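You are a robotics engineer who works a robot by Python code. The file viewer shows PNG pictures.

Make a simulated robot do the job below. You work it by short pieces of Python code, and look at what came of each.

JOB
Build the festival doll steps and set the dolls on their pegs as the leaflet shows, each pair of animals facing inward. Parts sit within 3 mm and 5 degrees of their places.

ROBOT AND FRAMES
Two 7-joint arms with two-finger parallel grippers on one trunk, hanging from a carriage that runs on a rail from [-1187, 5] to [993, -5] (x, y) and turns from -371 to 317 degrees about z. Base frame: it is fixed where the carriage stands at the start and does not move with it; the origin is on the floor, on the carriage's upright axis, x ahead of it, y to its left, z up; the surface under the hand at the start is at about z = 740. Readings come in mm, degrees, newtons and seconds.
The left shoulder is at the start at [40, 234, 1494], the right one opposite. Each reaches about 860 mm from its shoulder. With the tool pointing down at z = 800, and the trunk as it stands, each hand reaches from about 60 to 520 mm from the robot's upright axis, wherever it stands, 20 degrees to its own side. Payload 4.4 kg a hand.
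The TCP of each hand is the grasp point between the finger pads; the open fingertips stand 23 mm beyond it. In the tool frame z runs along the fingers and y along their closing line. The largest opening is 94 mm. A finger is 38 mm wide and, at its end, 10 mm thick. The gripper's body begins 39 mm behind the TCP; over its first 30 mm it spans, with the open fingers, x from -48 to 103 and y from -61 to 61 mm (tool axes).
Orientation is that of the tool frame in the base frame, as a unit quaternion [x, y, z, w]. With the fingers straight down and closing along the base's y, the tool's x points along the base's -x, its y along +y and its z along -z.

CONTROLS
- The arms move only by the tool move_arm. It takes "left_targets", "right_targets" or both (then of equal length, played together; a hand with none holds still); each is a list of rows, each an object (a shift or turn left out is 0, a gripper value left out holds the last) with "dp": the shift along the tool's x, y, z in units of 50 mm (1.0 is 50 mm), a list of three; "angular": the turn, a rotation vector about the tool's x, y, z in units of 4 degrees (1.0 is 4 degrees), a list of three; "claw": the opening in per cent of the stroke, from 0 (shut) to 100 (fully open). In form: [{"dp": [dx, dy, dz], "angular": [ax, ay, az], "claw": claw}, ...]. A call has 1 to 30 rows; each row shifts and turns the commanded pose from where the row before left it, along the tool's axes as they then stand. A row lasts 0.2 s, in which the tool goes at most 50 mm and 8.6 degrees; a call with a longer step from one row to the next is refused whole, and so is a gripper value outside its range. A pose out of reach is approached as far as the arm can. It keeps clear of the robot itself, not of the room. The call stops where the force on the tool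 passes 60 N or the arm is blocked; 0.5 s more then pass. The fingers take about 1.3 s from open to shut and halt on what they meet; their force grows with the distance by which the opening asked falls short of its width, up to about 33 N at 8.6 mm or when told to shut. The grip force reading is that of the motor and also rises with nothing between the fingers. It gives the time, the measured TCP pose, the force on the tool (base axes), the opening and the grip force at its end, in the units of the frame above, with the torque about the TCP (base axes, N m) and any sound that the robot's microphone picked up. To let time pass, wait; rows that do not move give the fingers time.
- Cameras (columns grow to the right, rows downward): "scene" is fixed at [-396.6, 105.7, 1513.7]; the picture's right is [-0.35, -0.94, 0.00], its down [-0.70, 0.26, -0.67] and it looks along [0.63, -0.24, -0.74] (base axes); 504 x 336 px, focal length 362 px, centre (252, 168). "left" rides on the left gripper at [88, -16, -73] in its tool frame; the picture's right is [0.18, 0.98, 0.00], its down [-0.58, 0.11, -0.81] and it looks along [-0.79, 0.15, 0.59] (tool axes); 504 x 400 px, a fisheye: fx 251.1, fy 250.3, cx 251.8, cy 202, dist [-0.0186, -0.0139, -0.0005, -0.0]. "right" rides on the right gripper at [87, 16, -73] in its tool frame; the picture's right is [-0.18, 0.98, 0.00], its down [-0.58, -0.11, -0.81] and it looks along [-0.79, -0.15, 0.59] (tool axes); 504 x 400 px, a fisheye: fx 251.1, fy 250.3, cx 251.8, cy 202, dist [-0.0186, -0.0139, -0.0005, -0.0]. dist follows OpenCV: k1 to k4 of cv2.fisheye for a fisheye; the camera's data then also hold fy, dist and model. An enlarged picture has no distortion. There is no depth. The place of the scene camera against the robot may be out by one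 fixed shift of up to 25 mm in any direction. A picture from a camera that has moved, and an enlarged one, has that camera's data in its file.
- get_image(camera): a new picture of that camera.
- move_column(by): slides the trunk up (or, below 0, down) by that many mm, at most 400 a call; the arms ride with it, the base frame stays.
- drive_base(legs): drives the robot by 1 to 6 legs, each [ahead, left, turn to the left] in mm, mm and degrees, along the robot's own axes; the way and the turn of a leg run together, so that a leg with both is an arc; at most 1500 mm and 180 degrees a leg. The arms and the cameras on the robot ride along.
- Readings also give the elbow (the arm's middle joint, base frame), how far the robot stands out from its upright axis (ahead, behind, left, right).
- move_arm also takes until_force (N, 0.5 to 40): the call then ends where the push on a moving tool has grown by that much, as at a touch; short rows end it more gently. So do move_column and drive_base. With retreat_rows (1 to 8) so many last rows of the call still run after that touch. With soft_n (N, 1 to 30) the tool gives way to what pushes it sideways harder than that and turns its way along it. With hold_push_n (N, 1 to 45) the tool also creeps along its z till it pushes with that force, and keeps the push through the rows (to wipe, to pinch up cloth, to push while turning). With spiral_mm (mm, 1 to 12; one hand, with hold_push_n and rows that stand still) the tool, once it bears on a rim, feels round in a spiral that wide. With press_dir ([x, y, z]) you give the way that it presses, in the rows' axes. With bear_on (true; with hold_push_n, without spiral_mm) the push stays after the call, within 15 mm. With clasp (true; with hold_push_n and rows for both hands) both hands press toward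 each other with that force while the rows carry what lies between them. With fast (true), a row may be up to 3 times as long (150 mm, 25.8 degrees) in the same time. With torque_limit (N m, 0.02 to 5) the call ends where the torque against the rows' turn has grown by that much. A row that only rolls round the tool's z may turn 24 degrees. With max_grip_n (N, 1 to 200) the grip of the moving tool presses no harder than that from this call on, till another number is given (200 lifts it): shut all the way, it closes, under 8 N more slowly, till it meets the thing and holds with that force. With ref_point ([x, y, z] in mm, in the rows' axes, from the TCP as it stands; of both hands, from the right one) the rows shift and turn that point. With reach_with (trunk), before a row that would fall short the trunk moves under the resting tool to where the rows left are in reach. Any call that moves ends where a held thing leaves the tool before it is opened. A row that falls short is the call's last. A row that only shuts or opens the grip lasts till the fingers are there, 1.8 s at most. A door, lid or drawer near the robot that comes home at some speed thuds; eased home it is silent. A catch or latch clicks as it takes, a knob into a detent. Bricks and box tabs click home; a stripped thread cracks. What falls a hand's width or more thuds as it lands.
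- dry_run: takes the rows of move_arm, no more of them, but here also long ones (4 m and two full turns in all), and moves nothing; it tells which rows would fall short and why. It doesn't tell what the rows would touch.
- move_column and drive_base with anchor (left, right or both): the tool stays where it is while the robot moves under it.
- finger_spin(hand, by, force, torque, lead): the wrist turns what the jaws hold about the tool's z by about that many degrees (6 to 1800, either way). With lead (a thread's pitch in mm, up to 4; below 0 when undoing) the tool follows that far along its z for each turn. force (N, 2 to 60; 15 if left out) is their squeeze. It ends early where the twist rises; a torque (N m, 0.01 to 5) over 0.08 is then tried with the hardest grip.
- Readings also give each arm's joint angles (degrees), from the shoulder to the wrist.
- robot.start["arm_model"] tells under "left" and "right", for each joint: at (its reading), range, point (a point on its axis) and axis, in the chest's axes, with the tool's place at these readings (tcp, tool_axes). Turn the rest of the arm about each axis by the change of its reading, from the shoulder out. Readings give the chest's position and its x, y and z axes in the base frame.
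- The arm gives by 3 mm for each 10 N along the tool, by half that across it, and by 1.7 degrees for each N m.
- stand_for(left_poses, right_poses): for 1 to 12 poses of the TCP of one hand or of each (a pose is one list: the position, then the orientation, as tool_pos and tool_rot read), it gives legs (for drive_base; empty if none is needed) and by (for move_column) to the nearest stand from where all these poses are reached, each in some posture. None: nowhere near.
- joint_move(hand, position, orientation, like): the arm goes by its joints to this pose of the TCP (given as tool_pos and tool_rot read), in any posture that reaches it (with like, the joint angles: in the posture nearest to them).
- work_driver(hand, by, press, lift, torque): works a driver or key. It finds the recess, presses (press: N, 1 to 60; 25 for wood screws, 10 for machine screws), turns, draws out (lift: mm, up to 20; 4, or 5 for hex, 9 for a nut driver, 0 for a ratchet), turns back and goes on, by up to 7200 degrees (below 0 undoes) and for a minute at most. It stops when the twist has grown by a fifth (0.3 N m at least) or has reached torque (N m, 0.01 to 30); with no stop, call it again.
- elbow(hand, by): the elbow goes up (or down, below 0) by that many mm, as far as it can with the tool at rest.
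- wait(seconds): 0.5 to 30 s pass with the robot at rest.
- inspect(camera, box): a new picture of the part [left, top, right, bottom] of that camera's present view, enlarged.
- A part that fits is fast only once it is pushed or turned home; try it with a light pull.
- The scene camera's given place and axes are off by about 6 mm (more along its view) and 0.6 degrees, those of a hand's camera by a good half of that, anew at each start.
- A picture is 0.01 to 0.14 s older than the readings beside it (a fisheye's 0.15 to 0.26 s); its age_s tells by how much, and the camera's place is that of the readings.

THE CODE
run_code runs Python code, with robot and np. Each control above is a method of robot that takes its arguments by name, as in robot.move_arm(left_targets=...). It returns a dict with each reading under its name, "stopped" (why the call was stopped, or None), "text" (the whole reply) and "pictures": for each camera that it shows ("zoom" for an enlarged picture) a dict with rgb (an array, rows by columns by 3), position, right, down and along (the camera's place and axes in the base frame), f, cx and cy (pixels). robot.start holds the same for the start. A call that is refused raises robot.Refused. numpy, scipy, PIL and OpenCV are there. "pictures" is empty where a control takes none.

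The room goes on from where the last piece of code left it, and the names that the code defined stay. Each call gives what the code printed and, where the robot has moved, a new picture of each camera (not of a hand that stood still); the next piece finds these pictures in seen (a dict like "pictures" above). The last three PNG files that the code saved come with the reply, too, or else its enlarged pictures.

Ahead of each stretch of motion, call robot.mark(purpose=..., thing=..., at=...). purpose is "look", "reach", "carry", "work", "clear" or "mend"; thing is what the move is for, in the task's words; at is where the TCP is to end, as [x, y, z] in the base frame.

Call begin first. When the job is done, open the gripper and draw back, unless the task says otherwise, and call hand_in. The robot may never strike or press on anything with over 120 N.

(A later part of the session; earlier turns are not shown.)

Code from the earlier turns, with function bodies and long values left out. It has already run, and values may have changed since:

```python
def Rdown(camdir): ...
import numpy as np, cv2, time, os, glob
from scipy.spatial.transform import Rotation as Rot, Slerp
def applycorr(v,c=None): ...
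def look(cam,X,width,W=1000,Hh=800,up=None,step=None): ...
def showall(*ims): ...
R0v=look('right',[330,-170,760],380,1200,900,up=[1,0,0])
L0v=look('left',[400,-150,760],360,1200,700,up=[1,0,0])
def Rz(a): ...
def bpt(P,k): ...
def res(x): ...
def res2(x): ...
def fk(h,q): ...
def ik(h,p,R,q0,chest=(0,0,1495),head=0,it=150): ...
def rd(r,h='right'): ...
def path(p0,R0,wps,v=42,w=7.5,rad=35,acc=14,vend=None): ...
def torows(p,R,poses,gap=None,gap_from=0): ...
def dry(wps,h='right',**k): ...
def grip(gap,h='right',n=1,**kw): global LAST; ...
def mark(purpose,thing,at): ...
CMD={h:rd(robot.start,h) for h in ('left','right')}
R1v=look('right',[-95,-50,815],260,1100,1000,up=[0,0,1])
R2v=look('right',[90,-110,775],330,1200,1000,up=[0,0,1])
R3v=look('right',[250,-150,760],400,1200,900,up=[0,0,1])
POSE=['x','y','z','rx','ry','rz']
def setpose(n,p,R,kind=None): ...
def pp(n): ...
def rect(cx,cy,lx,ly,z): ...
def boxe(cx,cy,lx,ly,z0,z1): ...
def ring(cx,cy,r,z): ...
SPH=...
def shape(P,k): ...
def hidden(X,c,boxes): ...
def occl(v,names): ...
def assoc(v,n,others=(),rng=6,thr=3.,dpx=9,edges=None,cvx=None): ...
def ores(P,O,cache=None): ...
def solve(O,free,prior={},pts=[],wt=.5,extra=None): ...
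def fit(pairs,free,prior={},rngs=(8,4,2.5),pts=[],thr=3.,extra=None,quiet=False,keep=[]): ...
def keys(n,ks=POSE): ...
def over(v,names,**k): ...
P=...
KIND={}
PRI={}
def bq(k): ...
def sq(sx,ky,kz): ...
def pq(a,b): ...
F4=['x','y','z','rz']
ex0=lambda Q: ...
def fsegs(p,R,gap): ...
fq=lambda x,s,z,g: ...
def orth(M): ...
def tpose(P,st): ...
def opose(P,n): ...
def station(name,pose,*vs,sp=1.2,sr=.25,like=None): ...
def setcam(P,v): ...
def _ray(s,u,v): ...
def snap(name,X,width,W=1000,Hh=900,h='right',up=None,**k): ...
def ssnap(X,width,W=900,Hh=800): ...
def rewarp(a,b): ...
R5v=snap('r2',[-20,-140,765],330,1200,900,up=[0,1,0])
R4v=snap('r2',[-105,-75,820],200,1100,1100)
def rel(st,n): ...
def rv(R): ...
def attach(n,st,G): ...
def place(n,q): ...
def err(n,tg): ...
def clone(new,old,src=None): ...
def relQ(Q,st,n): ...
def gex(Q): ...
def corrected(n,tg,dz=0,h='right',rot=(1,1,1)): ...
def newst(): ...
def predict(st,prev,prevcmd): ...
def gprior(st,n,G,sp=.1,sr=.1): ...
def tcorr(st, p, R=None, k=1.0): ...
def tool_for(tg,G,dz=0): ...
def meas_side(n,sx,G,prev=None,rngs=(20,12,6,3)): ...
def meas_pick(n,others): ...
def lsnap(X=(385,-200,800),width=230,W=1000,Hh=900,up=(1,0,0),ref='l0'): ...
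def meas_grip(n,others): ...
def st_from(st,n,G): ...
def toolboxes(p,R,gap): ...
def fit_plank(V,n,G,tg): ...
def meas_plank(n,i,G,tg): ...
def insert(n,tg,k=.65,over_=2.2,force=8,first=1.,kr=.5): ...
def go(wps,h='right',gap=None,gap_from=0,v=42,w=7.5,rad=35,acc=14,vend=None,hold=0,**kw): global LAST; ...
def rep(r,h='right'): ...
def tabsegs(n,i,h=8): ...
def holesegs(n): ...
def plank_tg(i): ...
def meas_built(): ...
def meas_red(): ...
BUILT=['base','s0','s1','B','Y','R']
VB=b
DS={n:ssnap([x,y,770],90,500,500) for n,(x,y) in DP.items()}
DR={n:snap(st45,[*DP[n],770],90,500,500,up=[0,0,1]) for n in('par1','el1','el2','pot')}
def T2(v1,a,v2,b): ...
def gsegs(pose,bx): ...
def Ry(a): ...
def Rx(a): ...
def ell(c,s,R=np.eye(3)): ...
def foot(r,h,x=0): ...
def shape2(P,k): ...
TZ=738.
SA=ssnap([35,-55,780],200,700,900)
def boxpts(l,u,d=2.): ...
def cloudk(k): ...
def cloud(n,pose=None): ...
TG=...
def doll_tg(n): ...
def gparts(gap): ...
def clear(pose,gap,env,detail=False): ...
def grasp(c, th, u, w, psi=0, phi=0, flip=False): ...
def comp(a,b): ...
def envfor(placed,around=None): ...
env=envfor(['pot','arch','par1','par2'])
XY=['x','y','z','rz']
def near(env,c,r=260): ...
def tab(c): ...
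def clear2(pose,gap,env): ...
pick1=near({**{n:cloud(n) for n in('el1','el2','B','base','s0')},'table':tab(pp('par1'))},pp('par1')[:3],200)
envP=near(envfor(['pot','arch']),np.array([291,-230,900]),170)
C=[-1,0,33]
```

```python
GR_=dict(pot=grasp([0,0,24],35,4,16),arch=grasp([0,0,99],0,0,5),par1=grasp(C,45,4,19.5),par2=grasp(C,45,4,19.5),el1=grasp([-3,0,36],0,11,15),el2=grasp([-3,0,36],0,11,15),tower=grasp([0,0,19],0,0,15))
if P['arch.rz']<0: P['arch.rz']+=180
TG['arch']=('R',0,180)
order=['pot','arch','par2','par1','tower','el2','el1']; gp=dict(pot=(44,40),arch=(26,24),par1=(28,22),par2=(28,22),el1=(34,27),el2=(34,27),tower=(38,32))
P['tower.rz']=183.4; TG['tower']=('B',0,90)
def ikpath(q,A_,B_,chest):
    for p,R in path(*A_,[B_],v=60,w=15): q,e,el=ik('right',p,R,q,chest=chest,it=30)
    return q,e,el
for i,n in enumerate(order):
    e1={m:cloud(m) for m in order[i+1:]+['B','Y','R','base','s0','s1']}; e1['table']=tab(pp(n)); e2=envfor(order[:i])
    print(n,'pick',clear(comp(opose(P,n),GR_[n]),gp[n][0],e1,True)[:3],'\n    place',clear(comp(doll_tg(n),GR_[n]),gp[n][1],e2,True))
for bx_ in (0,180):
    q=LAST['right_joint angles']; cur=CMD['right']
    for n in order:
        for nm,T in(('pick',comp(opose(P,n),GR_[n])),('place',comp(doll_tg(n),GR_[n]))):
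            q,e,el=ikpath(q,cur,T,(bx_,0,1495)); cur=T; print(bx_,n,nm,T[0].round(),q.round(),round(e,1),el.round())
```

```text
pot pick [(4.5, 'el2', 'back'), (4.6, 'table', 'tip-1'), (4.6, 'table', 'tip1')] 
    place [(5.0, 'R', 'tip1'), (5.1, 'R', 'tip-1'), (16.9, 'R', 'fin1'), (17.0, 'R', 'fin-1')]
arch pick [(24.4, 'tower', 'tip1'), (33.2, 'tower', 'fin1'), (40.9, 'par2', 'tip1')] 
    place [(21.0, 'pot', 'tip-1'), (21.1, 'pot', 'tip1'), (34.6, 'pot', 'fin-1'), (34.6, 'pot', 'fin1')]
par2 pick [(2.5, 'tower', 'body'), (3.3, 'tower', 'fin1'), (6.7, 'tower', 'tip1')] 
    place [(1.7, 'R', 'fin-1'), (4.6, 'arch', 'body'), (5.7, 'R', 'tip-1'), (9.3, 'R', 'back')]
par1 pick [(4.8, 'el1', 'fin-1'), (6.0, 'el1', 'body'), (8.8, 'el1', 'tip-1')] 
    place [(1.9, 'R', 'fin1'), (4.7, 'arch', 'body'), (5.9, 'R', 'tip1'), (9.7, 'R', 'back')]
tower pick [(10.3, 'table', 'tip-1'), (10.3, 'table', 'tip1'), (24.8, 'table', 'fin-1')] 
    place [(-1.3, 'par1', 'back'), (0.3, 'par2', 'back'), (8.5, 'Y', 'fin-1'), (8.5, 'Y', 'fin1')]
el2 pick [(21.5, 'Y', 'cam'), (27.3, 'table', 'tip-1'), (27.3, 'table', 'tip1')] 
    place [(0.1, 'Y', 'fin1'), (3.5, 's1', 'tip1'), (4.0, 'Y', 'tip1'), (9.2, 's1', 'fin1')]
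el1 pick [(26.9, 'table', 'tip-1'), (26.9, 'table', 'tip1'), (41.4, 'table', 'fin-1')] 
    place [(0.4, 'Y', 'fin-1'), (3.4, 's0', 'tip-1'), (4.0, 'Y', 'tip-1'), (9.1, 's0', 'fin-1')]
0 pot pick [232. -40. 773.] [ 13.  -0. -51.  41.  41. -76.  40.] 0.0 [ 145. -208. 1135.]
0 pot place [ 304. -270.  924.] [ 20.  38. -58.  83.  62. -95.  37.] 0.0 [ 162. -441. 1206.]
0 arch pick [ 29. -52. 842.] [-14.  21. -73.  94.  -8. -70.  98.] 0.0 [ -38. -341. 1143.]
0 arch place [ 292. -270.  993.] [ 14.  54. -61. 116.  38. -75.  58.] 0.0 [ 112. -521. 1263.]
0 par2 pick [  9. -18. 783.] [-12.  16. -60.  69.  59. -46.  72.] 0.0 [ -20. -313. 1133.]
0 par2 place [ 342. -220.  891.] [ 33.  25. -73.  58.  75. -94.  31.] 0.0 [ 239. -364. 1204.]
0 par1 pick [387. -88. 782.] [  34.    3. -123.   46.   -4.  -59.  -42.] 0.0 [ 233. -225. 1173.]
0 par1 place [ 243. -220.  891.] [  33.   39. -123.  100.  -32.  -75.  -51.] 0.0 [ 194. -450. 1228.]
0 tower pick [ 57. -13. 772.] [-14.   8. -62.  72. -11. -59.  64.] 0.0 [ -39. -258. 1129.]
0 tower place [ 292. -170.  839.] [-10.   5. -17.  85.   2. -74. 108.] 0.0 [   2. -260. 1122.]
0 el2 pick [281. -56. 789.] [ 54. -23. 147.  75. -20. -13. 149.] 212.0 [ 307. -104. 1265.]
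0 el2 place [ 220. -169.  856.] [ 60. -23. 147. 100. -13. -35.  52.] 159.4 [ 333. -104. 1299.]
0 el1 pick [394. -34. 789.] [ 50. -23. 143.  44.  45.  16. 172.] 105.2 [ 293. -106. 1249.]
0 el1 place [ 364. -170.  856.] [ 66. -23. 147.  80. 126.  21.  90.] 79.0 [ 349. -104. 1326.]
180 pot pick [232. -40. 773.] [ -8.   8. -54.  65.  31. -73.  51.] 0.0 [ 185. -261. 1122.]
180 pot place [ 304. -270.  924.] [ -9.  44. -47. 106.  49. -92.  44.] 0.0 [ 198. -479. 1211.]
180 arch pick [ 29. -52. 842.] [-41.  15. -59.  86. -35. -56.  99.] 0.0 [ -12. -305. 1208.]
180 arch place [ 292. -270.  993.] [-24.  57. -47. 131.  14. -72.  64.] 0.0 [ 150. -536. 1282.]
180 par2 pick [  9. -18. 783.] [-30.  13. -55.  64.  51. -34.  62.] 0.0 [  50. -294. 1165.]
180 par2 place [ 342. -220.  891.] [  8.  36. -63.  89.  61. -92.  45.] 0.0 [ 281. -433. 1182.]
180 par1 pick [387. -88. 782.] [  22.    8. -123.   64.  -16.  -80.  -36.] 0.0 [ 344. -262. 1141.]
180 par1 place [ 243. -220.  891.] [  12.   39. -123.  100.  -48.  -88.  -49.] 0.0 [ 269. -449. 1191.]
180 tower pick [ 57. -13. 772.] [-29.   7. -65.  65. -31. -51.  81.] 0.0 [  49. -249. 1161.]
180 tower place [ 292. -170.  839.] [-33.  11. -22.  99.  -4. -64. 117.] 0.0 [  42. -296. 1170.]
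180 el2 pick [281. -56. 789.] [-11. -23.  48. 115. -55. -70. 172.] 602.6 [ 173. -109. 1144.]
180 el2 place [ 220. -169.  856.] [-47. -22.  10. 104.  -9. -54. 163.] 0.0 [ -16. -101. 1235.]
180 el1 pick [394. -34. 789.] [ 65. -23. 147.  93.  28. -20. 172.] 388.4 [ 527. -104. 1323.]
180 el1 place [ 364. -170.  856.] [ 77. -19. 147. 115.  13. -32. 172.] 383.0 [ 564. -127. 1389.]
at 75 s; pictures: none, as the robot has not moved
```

```python
GR_['pot']=grasp([0,0,24],30,5,16)
ALL=['pot','arch','par2','par1','tower','el2','el1']
def worldenv(ex=()):
    return {m:cloud(m) for m in ALL+BUILT if m not in ex}
def pathclear(poses,gap,ex=()):
    env=worldenv(ex); ps=[]
    for a,b in zip([CMD['right']]+poses,poses): ps+=[((a[0]+b[0])/2,b[1]),b]
    out=[]
    for i,T in enumerate(ps):
        e=near(env,T[0],230)
        if e: out.append((*clear(T,gap,e,True)[0],i//2))
    best={}
    for o in sorted(out): best.setdefault(o[1],o)
    return list(best.values())[:5]
T=comp(opose(P,'pot'),GR_['pot']); zt=T[1][:,2]; p,R=CMD['right']
wps=[(p+[0,0,55],R,25),([268,-120,915],None,50),(T[0]-70*zt,T[1],25),(T[0]-22*zt,T[1])]
pr_=path(p,R,wps,acc=11,vend=6); print(len(pr_),pathclear(pr_,54,('R',)),clear(T,46,worldenv(['pot']),True))
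pl_=path(*CMD['left'],[([385,160,985],Rdown(142))],v=30,acc=9); print(len(pl_)); pl_+=[pl_[-1]]*(len(pr_)-len(pl_))
print(robot.dry_run(left_targets=torows(*CMD['left'],pl_),right_targets=torows(p,R,pr_))['text'])
```

```text
14 [(10.4, 'pot', 'tip-1', 12), (15.5, 'el2', 'tip-1', 10), (24.3, 'Y', 'tip1', 0), (46.4, 'B', 'tip-1', 8)] [(9.3, 'el2', 'back'), (10.0, 'el2', 'body'), (15.4, 'el2', 'fin-1'), (15.4, 'el2', 'tip-1')]
10
every row is in reach
at 75 s; pictures: scene
```

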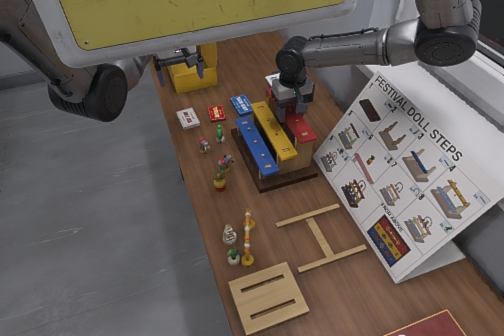

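```python
mark('clear','red plank',p+[0,0,55])
r=grip(54)
mark('reach','pot',T[0])
r=robot.move_arm(left_targets=torows(*CMD['left'],pl_),right_targets=torows(p,R,pr_,47,5)); CMD['left']=pl_[-1]; CMD['right']=pr_[-1]; LAST=r; rep(r); rep(r,'left')
def lsnap(X,width,W=900,Hh=700,ref='l1'):
    l=look('left',X,width,W,Hh,up=[0,0,1],step=50); st='l'+newst(); station(st,tpose(P,ref),l,sp=1,sr=.15); l.tool=(*rd(LAST),LAST['right_finger_gap']); return l
station('l1',rd(LAST,'left'))
L2v=lsnap([300,-215,830],330,1100,800); L2v.st='l1'
sS=ssnap([290,-215,830],340,1100,1000)
st=newst(); a=snap(st,pp('pot')[:3]+[0,0,25],110,800,800,up=[1,0,0]); s=ssnap(pp('pot')[:3]+[0,0,35],130,600,600)
showall(over(L2v,BUILT,scale=.8,ret=True),over(sS,BUILT,scale=.64,ret=True)); showall(over(a,['pot'],segs=fsegs(*a.tool),scale=.75,ret=True),over(s,['pot'],ret=True))
```

```text
t 75.9 stop None | cmd [ 290.2  -270.72  894.18] meas-cmd [2.2  1.52 2.42] rot [ 0.08 -0.02 -0.39] | F [0.2, 0.35, 0.17] T [0.0, -0.03, -0.01] gap 53.7 0.0 | q [-0.1, 40.3, -45.3, 98.9, 28.7, -70.2, 43.0] chest 1495.3
t 79.2 stop None | cmd [242.95 -41.88 793.02] meas-cmd [ 1.05 -1.72  2.38] rot [ 0.01  0.05 -0.06] | F [-0.5, 0.1, -0.6] T [-0.01, 0.01, -0.01] gap 47.0 0.1 | q [10.4, 3.6, -50.0, 54.4, 36.4, -78.8, 45.1] chest 1495.3
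t 79.2 stop None | cmd [385. 160. 985.] meas-cmd [-3.4  0.3 -1.5] rot [-0.04 -0.11  0.08] | F [0.0, -0.6, 0.6] T [-0.04, -0.02, 0.0] gap 93.8 0.1 | q [9.0, 21.7, -37.3, 101.1, 22.7, -94.5, 0.7] chest 1495.3
at 79 s; pictures: scene, right, left, v065.png, v066.png
```

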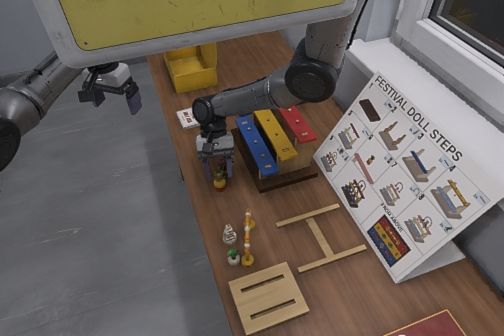

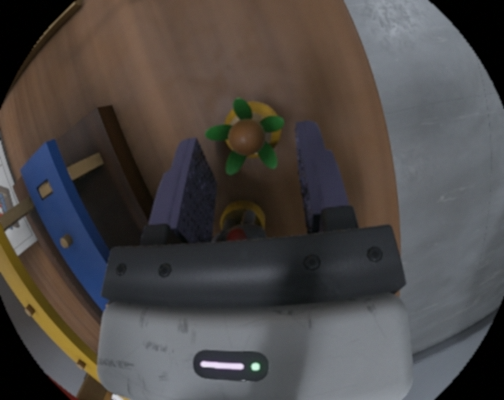

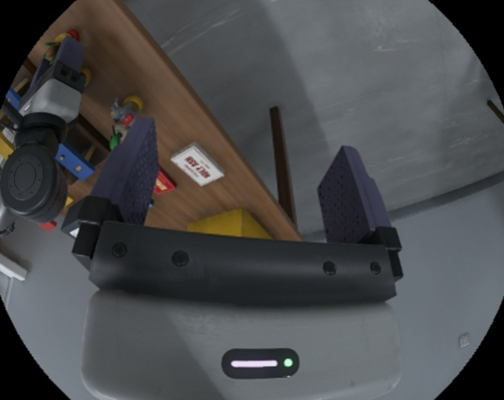

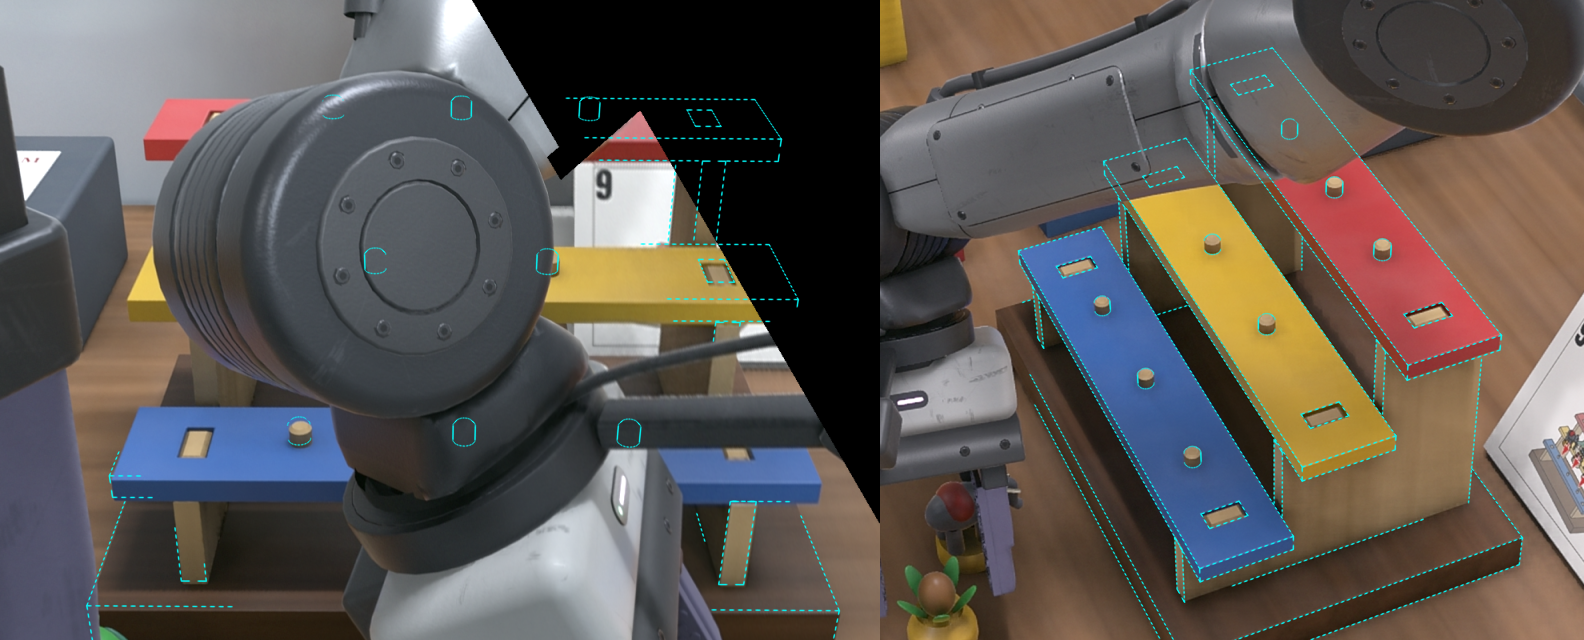

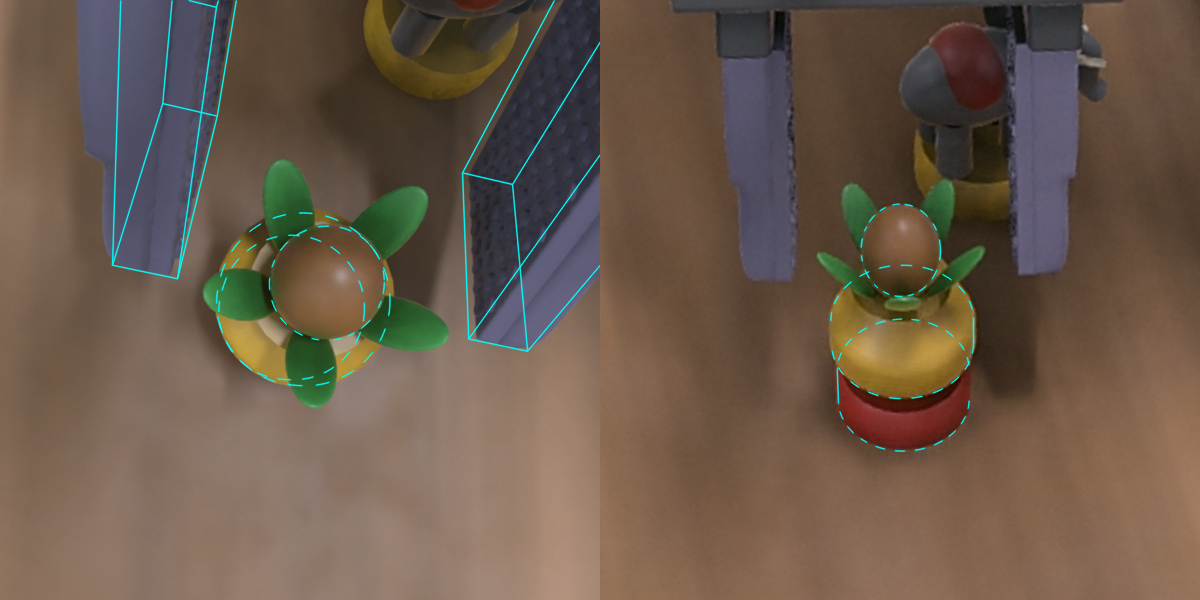

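```python
def toolboxes(p,R,gap):
    b=gparts(gap+1.1); b['wrist']=((-45,-45,-202),(45,45,-122)); b['body']=((-26.5,-50.5,-87),(26.5,50.5,-38.5))
    return [(p,R,np.array(l,float),np.array(u,float)) for l,u in b.values()]
def meas_tool(n,wide=None,refs=('base','B','s1'),free=('x','y'),up=None,showit=True,st=None):
    st=st or newst(); c=pp(n)[:3]+[0,0,50 if n=='arch' else 28]; w=170 if n=='arch' else 110; up=up or -CMD['right'][1][:,0]
    a=snap(st,c,w,800,800,up=up); s=ssnap(c,w+20,600,600); prs=[(a,[n])]; b=None
    if wide is not None: b=snap(st,wide[0],wide[1],1000,900,up=up); prs.append((b,list(refs),BUILT))
    fit(prs,keys(st),PRI,rngs=(25,10,5),thr=4,quiet=True)
    for v in(a,s,b):
        if v: v.tool=(*tpose(P,st),LAST['right_finger_gap'])
    fit(prs+[(s,[n])],keys(st)+keys(n,free),PRI,rngs=(9,5,3),thr=4)
    G=rel(st,n); I=GR_[n]; Tt=comp(opose(P,n),I); p,R=tpose(P,st); print('tool - grasp pose, tool axes',R.T@(p-Tt[0]),'rot',rv(R@Tt[1].T))
    if showit: showall(over(a,[n],scale=.75,ret=True),over(s,[n],ret=True),*([over(b,list(refs),scale=.66,ret=True)] if b else []))
    return st,G
st,G=meas_tool('pot',([215,-150,780],160),st=st)
T=comp(opose(P,'pot'),GR_['pot'])
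r=go([tcorr(st,T[0])],v=12,acc=6,gap=42)
r=grip(0,max_grip_n=20)
st,GP_=meas_tool('pot',([215,-150,780],160))
```

```text
r47.x=0.05(0.08) r47.y=-0.33(0.07) r47.z=-2.71(0.10) r47.rx=-0.13(0.03) r47.ry=0.08(0.04) r47.rz=0.08(0.03) pot.x=220.08(0.08) pot.y=-37.48(0.06)
  fit [('pot', 185, 0.85), ('base', 193, 0.41), ('B', 253, 0.58), ('s1', 116, 0.73), ('pot', 147, 0.56)]
tool - grasp pose, tool axes [ -1.36  -1.81 -22.42] rot [-0.11  0.14  0.02]
t 80.4 stop None | cmd [231.09 -37.78 774.31] meas-cmd [-0.99  0.28  1.99] rot [ 0.01  0.05 -0.06] | F [0.0, -0.2, 0.5] T [0.0, 0.0, 0.04] gap 41.9 0.0 | q [10.3, 1.3, -50.3, 48.4, 35.7, -74.6, 43.5] chest 1495.3
t 81.3 stop None | cmd [231.09 -37.78 774.31] meas-cmd [-0.99  0.18  1.89] rot [ 0.01  0.05 -0.06] | F [-0.03, -0.16, 0.16] T [0.0, 0.0, 0.02] gap 30.7 15.2 | q [10.3, 1.4, -50.3, 48.5, 35.7, -74.6, 43.5] chest 1495.3
r48.x=0.14(0.11) r48.y=-0.22(0.09) r48.z=-3.13(0.10) r48.rx=-0.06(0.03) r48.ry=0.15(0.05) r48.rz=0.01(0.05) pot.x=220.08(0.11) pot.y=-35.57(0.08)
  fit [('pot', 149, 0.98), ('base', 184, 0.5), ('B', 240, 0.57), ('s1', 102, 0.63), ('pot', 136, 1.49)]
tool - grasp pose, tool axes [ 1.22 -0.27  1.75] rot [-0.05  0.21 -0.04]
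at 81 s; pictures: scene, right, v067.png, v068.png
```

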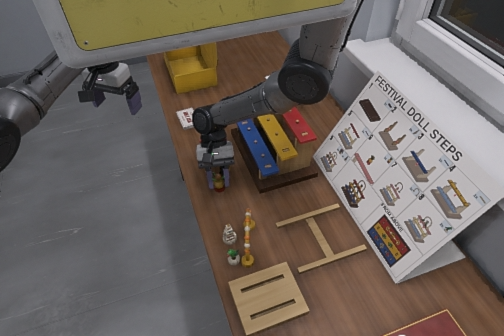

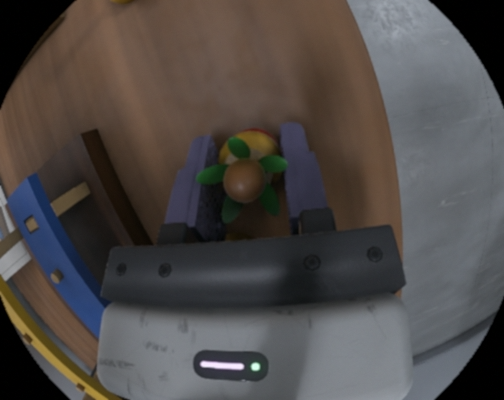

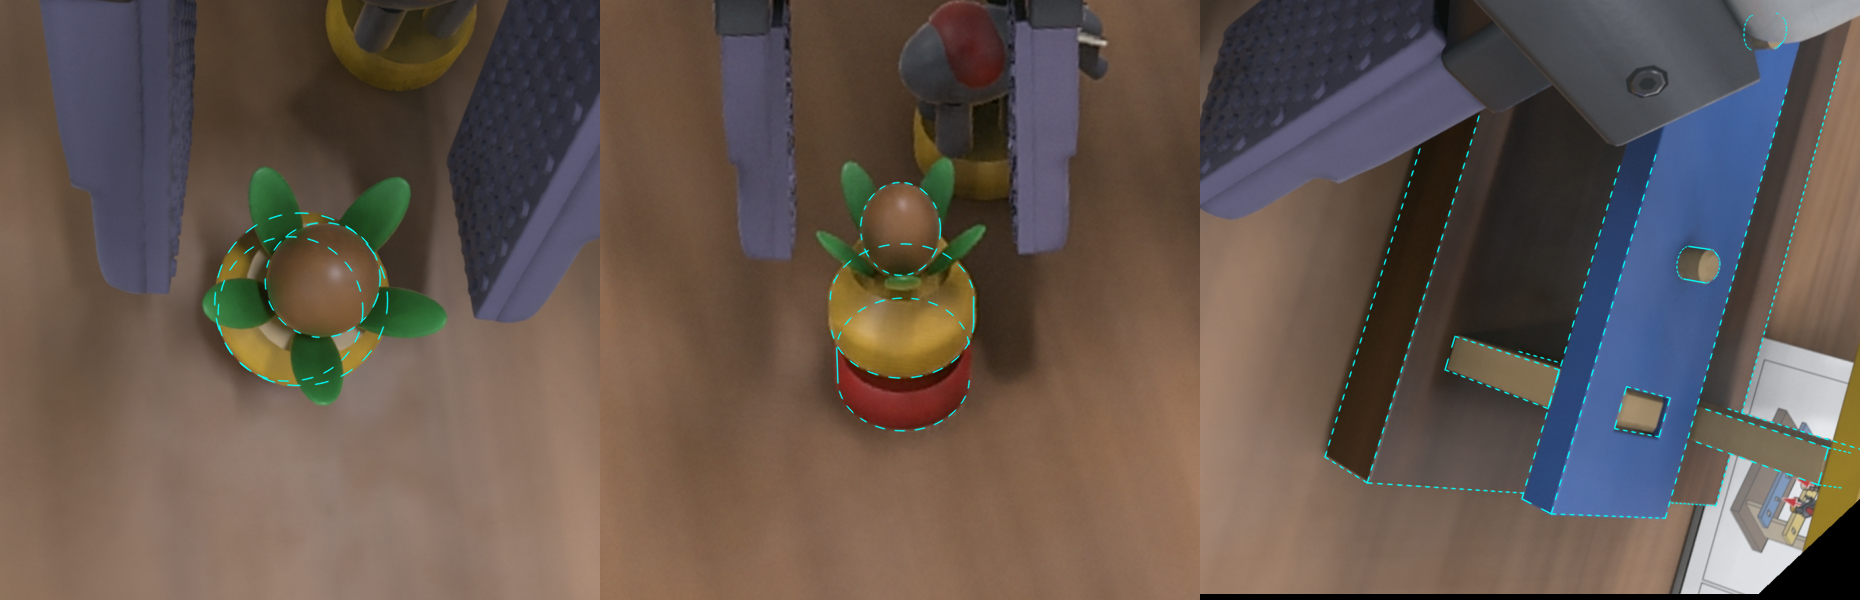

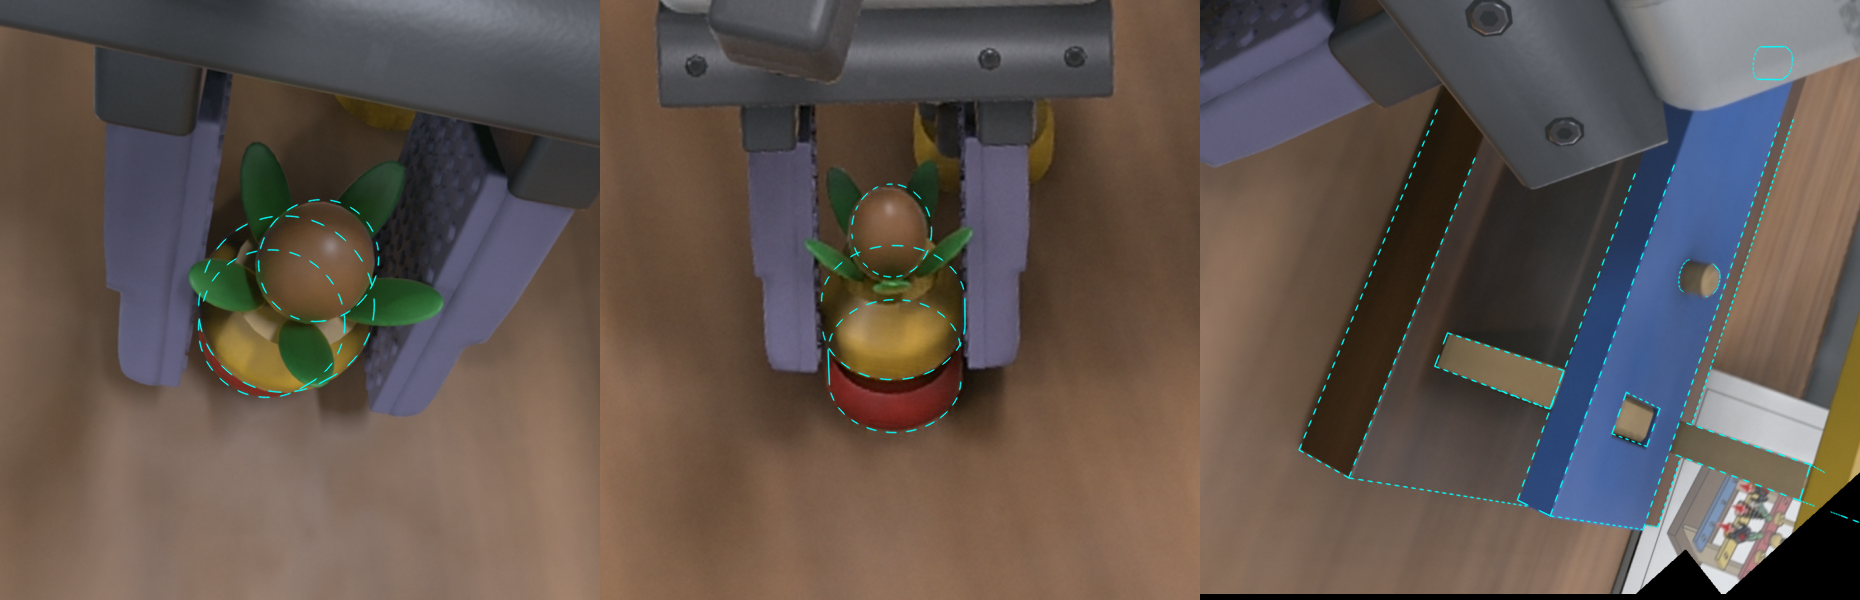

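```python
from scipy.spatial import cKDTree
def carryclear(poses,n,G):
    env=worldenv([n]); X=cloudk(KIND[n])@G[1].T+G[0]; ps=[]; out=[]
    for a,b in zip([CMD['right']]+poses,poses): ps+=[(a[0]*(1-t)+b[0]*t,b[1] if t>.5 else a[1]) for t in(.33,.67,1)]
    for m,E in env.items():
        t=cKDTree(E); d=[t.query(X[::3]@R.T+p,distance_upper_bound=60)[0].min() for p,R in ps]; out.append((round(float(min(d)),1),m,int(np.argmin(d))//3))
    return sorted(out)[:5]
tg=doll_tg('pot'); p1,R1=tool_for(tg,GP_); p,R=CMD['right']
wps=[(p+[0,0,110],R,60),(p1+[-20,75,55],None,60),(p1+[0,0,55],R1,25),(p1+[0,0,15],R1)]
ps=path(p,R,wps,acc=10,vend=4); c1=pathclear(ps,31,['pot']); c2=carryclear(ps,'pot',GP_); print(len(ps),c1,c2)
assert c1[0][0]>5 and c2[0][0]>5
mark('carry','pot',p1)
r=go(wps,acc=10,vend=4)
PLACED=[]
def meas_doll(n,G,loose=(.7,2.),showit=True,V=None):
    tg=doll_tg(n); up=-CMD['right'][1][:,0]; big=n=='arch'
    if V is None:
        st=newst(); station(st,rd(LAST)); attach(n,st,G); c=pp(n)[:3]+[0,0,40 if big else 18]
        a=snap(st,c,190 if big else 110,900,900,up=up); b=snap(st,[tg[0][0],-215,830],260,1000,1000,up=up); s=ssnap(c,190 if big else 130,700,700); l=lsnap([291+(c[0]-291)*.4,c[1],c[2]-15],240,1100,800)
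    else: a,b,s,l=V; st=a.st
    PL=['B','Y','R']; oc=BUILT+[n]+PLACED
    fit([(b,PL,oc)],keys(st),PRI,rngs=(25,10,5),thr=4,quiet=True); attach(n,st,G)
    for v in(a,b,s,l): v.tool=(*tpose(P,st),LAST['right_finger_gap'])
    fit([(l,PL,oc)],keys(l.st),PRI,rngs=(15,6,3),thr=4,quiet=True)
    fit([(a,[n,TG[n][0]],oc),(b,PL,oc),(s,[n],oc),(l,[n]+PL,oc)],keys(st)+keys(n)+keys(l.st),{k:v for k,v in PRI.items() if k!=n+'.z'},rngs=(12,7,4,3),thr=4,extra=gprior(st,n,G,*loose))
    G2=rel(st,n); print('ERR',err(n,tg),'slip',G2[0]-G[0],rv(G2[1]@G[1].T))
    if showit: showall(over(a,[n,TG[n][0]],scale=.66,ret=True),over(s,[n,TG[n][0]],scale=.85,ret=True),over(l,[n]+PL,crop=(200,50,900,650),ret=True))
    return (a,b,s,l),G2
V,G2=meas_doll('pot',GP_)
```

```text
17 [(13.2, 'el2', 'back', 0), (19.9, 'R', 'tip1', 16), (75.3, 'Y', 'tip-1', 7), (82.2, 'B', 'tip-1', 5)] [(13.7, 'R', 16), (40.9, 'el2', 0), (58.9, 'Y', 16), (inf, 'B', 0), (inf, 'arch', 0)]
t 85.0 stop None | cmd [ 302.42 -270.46  938.87] meas-cmd [ 0.88 -2.14  0.93] rot [ 0.11 -0.07 -0.14] | F [0.3, 0.9, -0.7] T [-0.02, 0.01, -0.02] gap 30.9 19.5 | q [14.0, 38.0, -49.0, 89.8, 55.4, -96.8, 37.0] chest 1495.7
r49.x=-0.93(0.09) r49.y=-0.11(0.06) r49.z=1.08(0.11) r49.rx=0.04(0.04) r49.ry=0.26(0.05) r49.rz=0.13(0.02) pot.x=292.24(0.09) pot.y=-272.47(0.08) pot.z=906.07(0.13) pot.rx=-0.59(0.10) pot.ry=-1.04(0.11) pot.rz=179.78(1.92) lr50.x=0.10(0.69) lr50.y=-1.38(0.41) lr50.z=0.34(0.59) lr50.rx=-0.10(0.07) lr50.ry=-0.14(0.05) lr50.rz=-0.01(0.09)
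  fit [('pot', 212, 0.59), ('R', 126, 0.94), ('B', 199, 0.2), ('Y', 262, 0.42), ('R', 188, 0.79), ('pot', 114, 0.97), ('pot', 22, 1.89), ('Y', 156, 0.39), ('R', 279, 0.42)]
ERR [ 0.21 -2.31 16.65 -0.59 -1.04 -0.03] slip [-0.52 -0.15  0.14] [ 0.62 -1.23  0.39]
at 85 s; pictures: scene, right, v069.png
```

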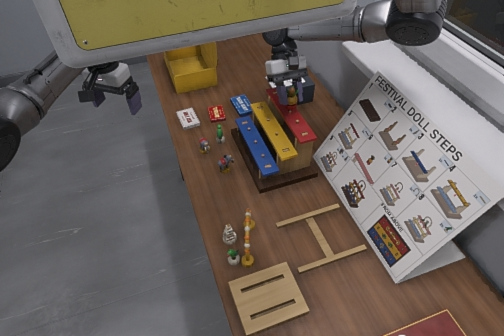

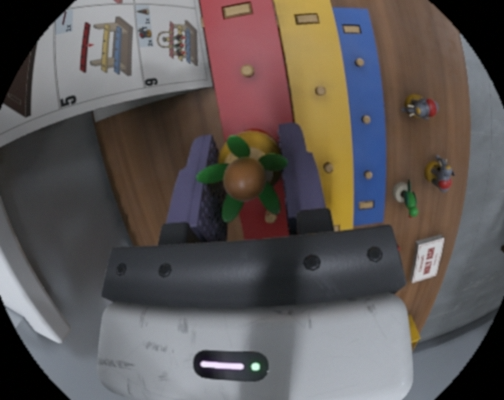

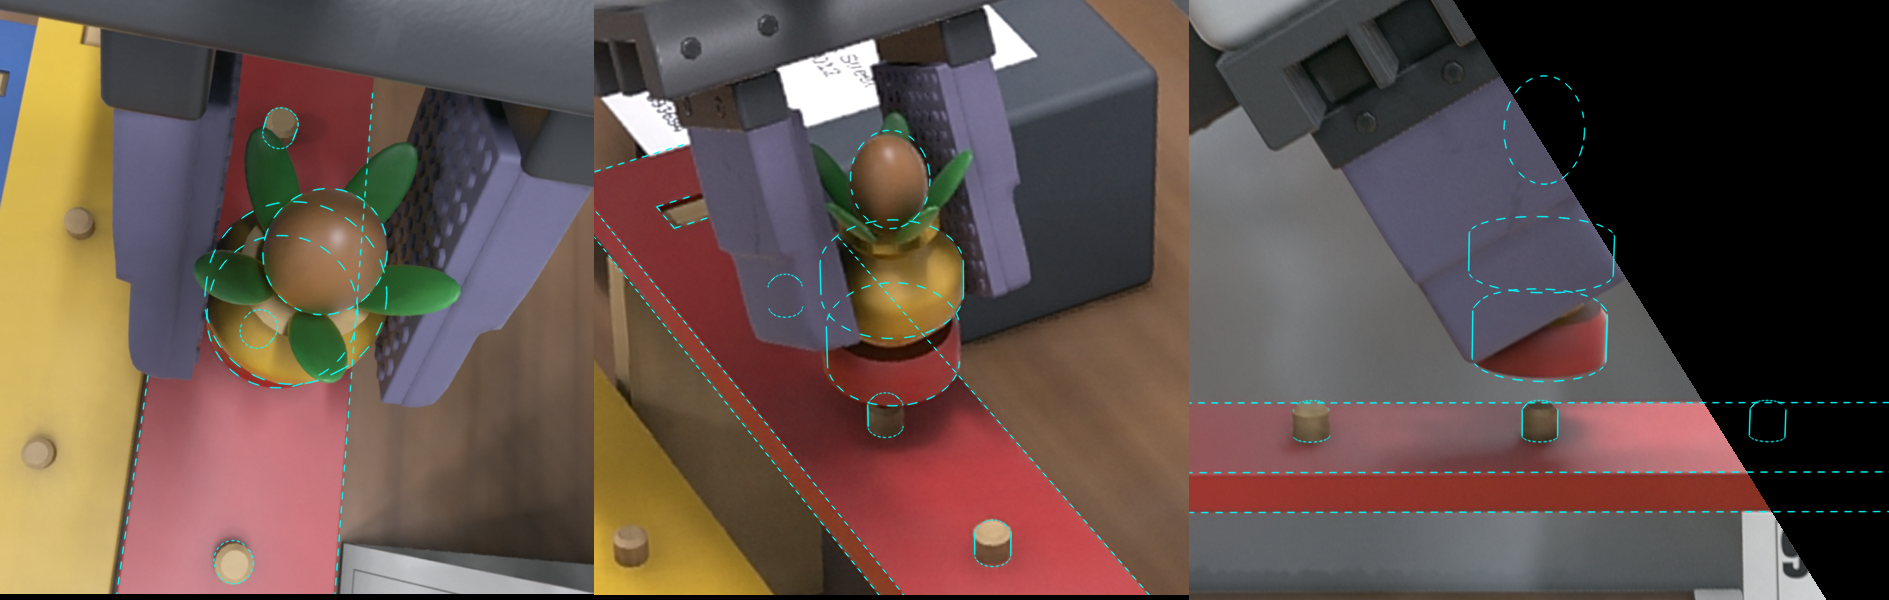

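```python
a,b,s,l=V; PL=['B','Y','R']; oc=BUILT+['pot']
for n in PL: P[n+'.rx']=P[n+'.ry']=0.
sS.excl=[[(0,0),(1100,0),(1100,260),(680,300),(0,420)]]
O=fit([(a,['pot','R'],oc),(b,PL,oc),(s,['pot','R'],oc),(l,['pot']+PL,oc),(sS,PL,oc)],keys(a.st)+keys('pot')+keys(l.st)+sum([keys(n,F4) for n in PL],[]),{k:v for k,v in PRI.items() if k!='pot.z'},rngs=(5,3,2.5),thr=4,extra=gprior(a.st,'pot',G2,.5,1.))
for k in POSE: P['l1.'+k]+=P[l.st+'.'+k]
tg=doll_tg('pot'); print(err('pot',tg)); GP_=rel(a.st,'pot')
r=insert('pot',tg,k=.85,over_=2.5,force=6,first=3)
V,G2=meas_doll('pot',GP_)
```

```text
r49.x=-0.64(0.39) r49.y=-0.32(0.22) r49.z=0.75(0.36) r49.rx=0.05(0.07) r49.ry=0.22(0.07) r49.rz=0.15(0.04) pot.x=292.61(0.37) pot.y=-272.64(0.20) pot.z=905.70(0.35) pot.rx=-0.53(0.12) pot.ry=-1.12(0.13) pot.rz=179.80(0.99) lr50.x=0.27(0.72) lr50.y=-0.70(0.50) lr50.z=0.23(0.63) lr50.rx=-0.14(0.07) lr50.ry=-0.21(0.05) lr50.rz=-0.02(0.09) B.x=291.87(0.35) B.y=-169.85(0.14) B.z=804.69(0.38) B.rz=-0.28(0.04) Y.x=292.58(0.34) Y.y=-220.42(0.16) Y.z=846.86(0.35) Y.rz=-0.22(0.04) R.x=292.41(0.36) R.y=-270.40(0.19) R.z=889.22(0.35) R.rz=-0.32(0.04)
  fit [('pot', 203, 0.55), ('R', 123, 1.15), ('B', 199, 0.21), ('Y', 253, 0.29), ('R', 187, 0.67), ('pot', 105, 0.81), ('R', 212, 0.58), ('pot', 13, 0.73), ('Y', 157, 0.45), ('R', 265, 0.31), ('B', 328, 0.27), ('Y', 241, 0.26), ('R', 182, 0.39)]
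[ 0.2  -2.24 16.47 -0.53 -1.12  0.13]
t 86.8 stop stopped in row 6 (right hand): the force on the tool changed by as much as was asked; the commanded pose now lies on the row's line, as far along as the tool got | cmd [ 302.25 -268.56  924.15] meas-cmd [ 1.15 -0.24  0.05] rot [ 0.11  0.07 -0.08] | F [-0.4, -0.4, 1.2] T [0.0, 0.06, 0.01] gap 30.9 19.2 | q [14.0, 36.5, -49.7, 86.8, 54.3, -95.3, 36.0] chest 1495.6
r51.x=-0.82(0.08) r51.y=-0.35(0.07) r51.z=-1.02(0.13) r51.rx=0.05(0.04) r51.ry=-0.00(0.05) r51.rz=0.13(0.03) pot.x=292.53(0.11) pot.y=-269.07(0.10) pot.z=888.53(0.14) pot.rx=-0.81(0.13) pot.ry=-1.28(0.14) pot.rz=179.62(1.91) lr52.x=0.07(0.69) lr52.y=0.72(0.37) lr52.z=1.08(0.60) lr52.rx=0.08(0.07) lr52.ry=-0.03(0.05) lr52.rz=-0.08(0.09)
  fit [('pot', 169, 0.51), ('R', 63, 1.31), ('B', 195, 0.35), ('Y', 246, 0.64), ('R', 143, 1.17), ('pot', 93, 1.23), ('pot', 18, 2.0), ('Y', 364, 0.8), ('R', 235, 0.18)]
ERR [ 0.12  1.33 -0.69 -0.8  -1.28 -0.05] slip [ 0.14 -0.21 -0.16] [ 0.16 -0.08  0.27]
at 87 s; pictures: scene, right, v070.png
```

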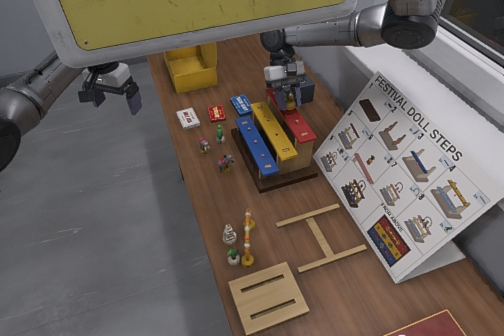

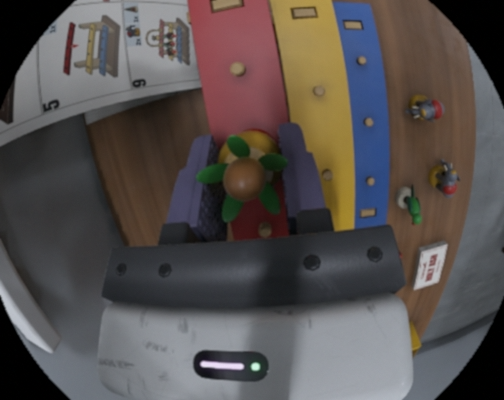

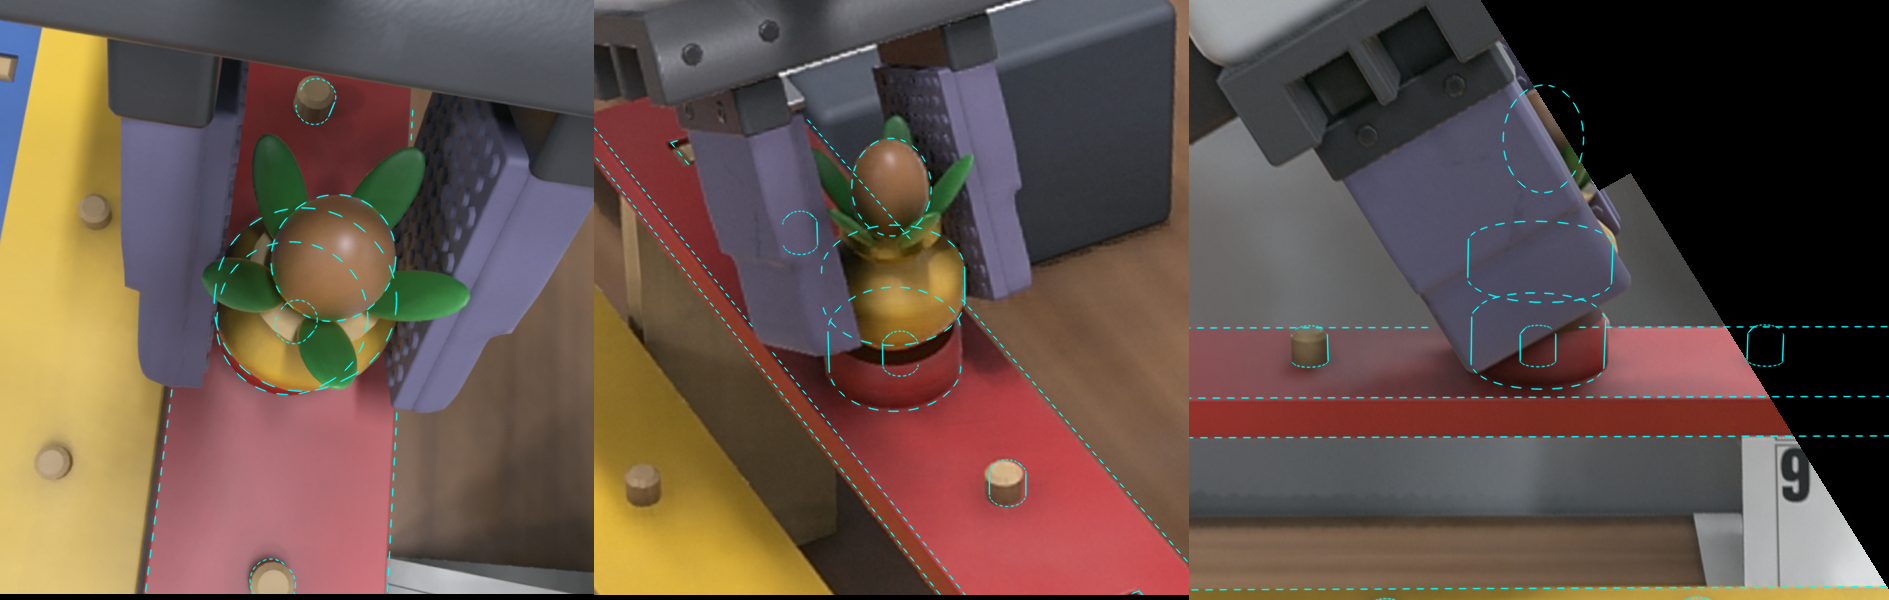

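```python
def check_scene(n,free=('x','y','rz')):
    s=ssnap(pp(n)[:3]+[0,0,50 if n=='arch' else 28],190 if n=='arch' else 110,600,600); q=pp(n); s.tool=None
    O=fit([(s,[n])],keys(n,free),{},rngs=(20,8,4,3),thr=4); print(n,'moved',pp(n)-q); return s,np.abs(pp(n)-q)[:2].max(),len(O[0]['m'])
s,d,m=check_scene('arch'); assert d<2 and m>150
GR_['arch']=grasp([0,0,99],0,0,10); T=comp(opose(P,'arch'),GR_['arch']); p,R=CMD['right']
wps=[(p+[12,0,85],R,40),(T[0]+[30,-25,130],None,70),(T[0]+[0,0,60],T[1],20),(T[0]+[0,0,20],T[1])]
ps=path(p,R,wps,acc=11,vend=6); c1=pathclear(ps,44,['R']); print(len(ps),c1); assert c1[0][0]>2.5
mark('clear','pot',wps[0][0]); r=grip(44); PLACED=['pot']
mark('reach','arch',T[0]); r=go(wps,acc=11,vend=6,gap=26,gap_from=6)
st,G=meas_tool('arch',([215,-150,780],200),free=('x','y','rz'))
```

```text
arch.x=28.74(0.10) arch.y=-52.31(0.08) arch.rz=158.44(0.11)
  fit [('arch', 220, 0.41)]
arch moved [ 0.21 -0.07  0.    0.    0.    0.07]
18 [(3.7, 'pot', 'tip1', 1), (16.9, 'arch', 'tip-1', 17), (93.9, 's1', 'tip-1', 7), (125.3, 'Y', 'tip-1', 9)]
t 87.6 stop None | cmd [ 302.25 -268.56  924.15] meas-cmd [ 0.75  0.26 -0.35] rot [ 0.11  0.07 -0.08] | F [-0.18, -0.37, 0.03] T [0.01, -0.02, 0.02] gap 43.7 0.1 | q [14.1, 36.4, -49.7, 86.8, 54.3, -95.3, 36.0] chest 1495.7
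t 91.7 stop None | cmd [ 28.74 -52.31 867.41] meas-cmd [-0.24  1.31 -0.51] rot [-0.27 -0.18  0.13] | F [0.2, 0.1, 0.3] T [-0.08, 0.02, -0.02] gap 25.4 0.0 | q [-17.7, 21.2, -68.5, 99.7, -9.6, -74.1, 93.9] chest 1495.6
r53.x=0.08(0.16) r53.y=-0.88(0.14) r53.z=-0.89(0.12) r53.rx=0.28(0.07) r53.ry=0.20(0.05) r53.rz=0.05(0.04) arch.x=28.62(0.12) arch.y=-52.36(0.10) arch.rz=158.34(0.07)
  fit [('arch', 316, 0.52), ('base', 57, 0.69), ('B', 4, 0.88), ('s1', 27, 0.58), ('arch', 136, 0.53)]
tool - grasp pose, tool axes [  0.22   0.44 -18.6 ] rot [0.01 0.02 0.28]
at 92 s; pictures: scene, right, v071.png
```

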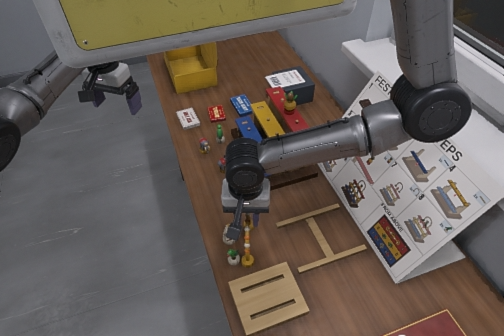

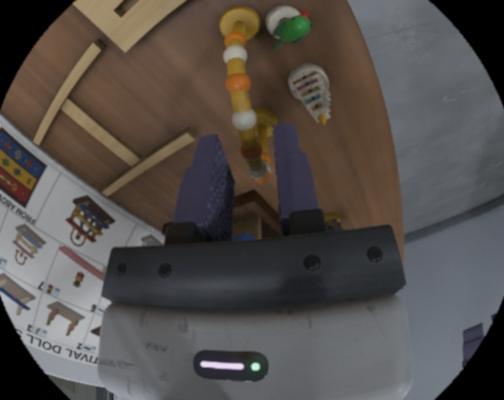

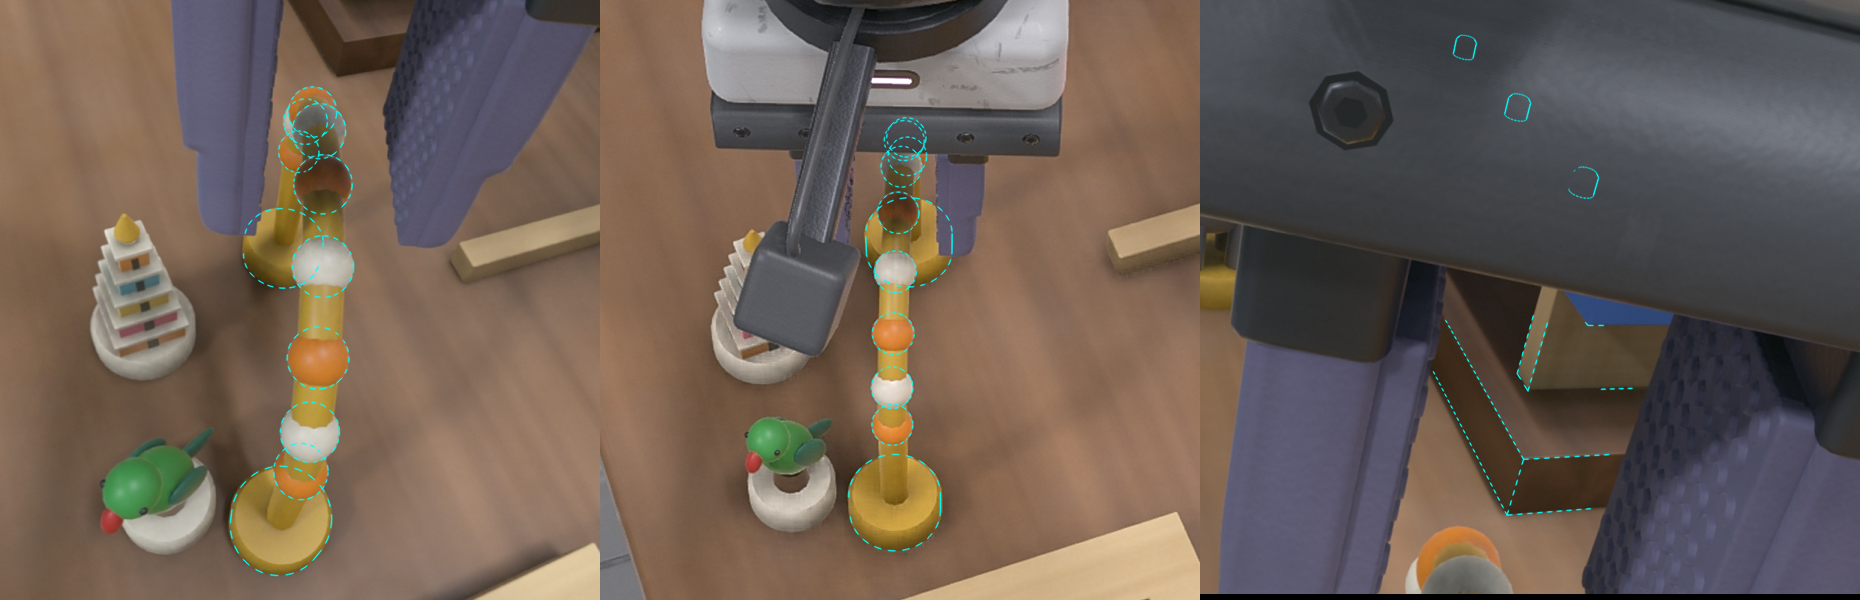

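```python
XV=[snap(st,pp(n)[:3]+[0,0,28],100,700,700,up=[0,0,1]) for n in('par2','tower')]
p,R=CMD['right']
r=go([(p-[0,0,18.5],R)],v=12,acc=6,gap=20)
r=grip(0,max_grip_n=25)
st,GA=meas_tool('arch',([25,-10,765],150),refs=('par2','tower'),free=('x','y','rz','rx','ry'))
assert 7<LAST['right_finger_gap']<14
tg=doll_tg('arch'); p1,R1=tool_for(tg,GA); p,R=CMD['right']
wps=[(p+[0,0,130],R,50),(p1+[-25,90,55],None,50),(p1+[0,0,50],R1,25),(p1+[0,0,14],R1)]
ps=path(p,R,wps,acc=10,vend=4); c1=pathclear(ps,13,['arch']); c2=carryclear(ps,'arch',GA); print(len(ps),c1,c2)
```

```text
t 93.0 stop None | cmd [ 28.74 -52.31 848.91] meas-cmd [ 1.26 -0.09 -1.31] rot [-0.27 -0.18  0.13] | F [0.0, 0.1, -0.3] T [0.02, 0.01, 0.04] gap 19.7 0.0 | q [-16.4, 20.5, -69.2, 95.4, -9.0, -71.0, 94.7] chest 1495.1
t 94.2 stop None | cmd [ 28.74 -52.31 848.91] meas-cmd [ 1.26  0.01 -1.41] rot [-0.27 -0.18  0.13] | F [0.0, 0.08, 0.24] T [-0.01, 0.02, 0.0] gap 11.4 19.5 | q [-16.4, 20.5, -69.2, 95.4, -9.0, -71.0, 94.7] chest 1495.1
r54.x=0.81(0.11) r54.y=-0.00(0.10) r54.z=-1.82(0.11) r54.rx=0.16(0.07) r54.ry=0.39(0.07) r54.rz=0.27(0.04) arch.x=28.84(0.13) arch.y=-51.80(0.15) arch.rz=159.02(0.13) arch.rx=-0.36(0.10) arch.ry=0.15(0.11)
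  fit [('arch', 243, 0.54), ('par2', 242, 0.6), ('tower', 234, 0.38), ('arch', 95, 0.55)]
tool - grasp pose, tool axes [-2.   -0.5   1.73] rot [ 0.26  0.05 -0.18]
20 [(35.4, 'tower', 'tip1', 0), (36.4, 'pot', 'tip1', 19), (147.4, 'R', 'tip-1', 8), (161.2, 'Y', 'tip-1', 7)] [(6.2, 'par2', 0), (13.2, 'R', 19), (16.3, 'pot', 14), (28.8, 'tower', 0), (30.0, 's0', 19)]
at 94 s; pictures: scene, right, v072.png
```

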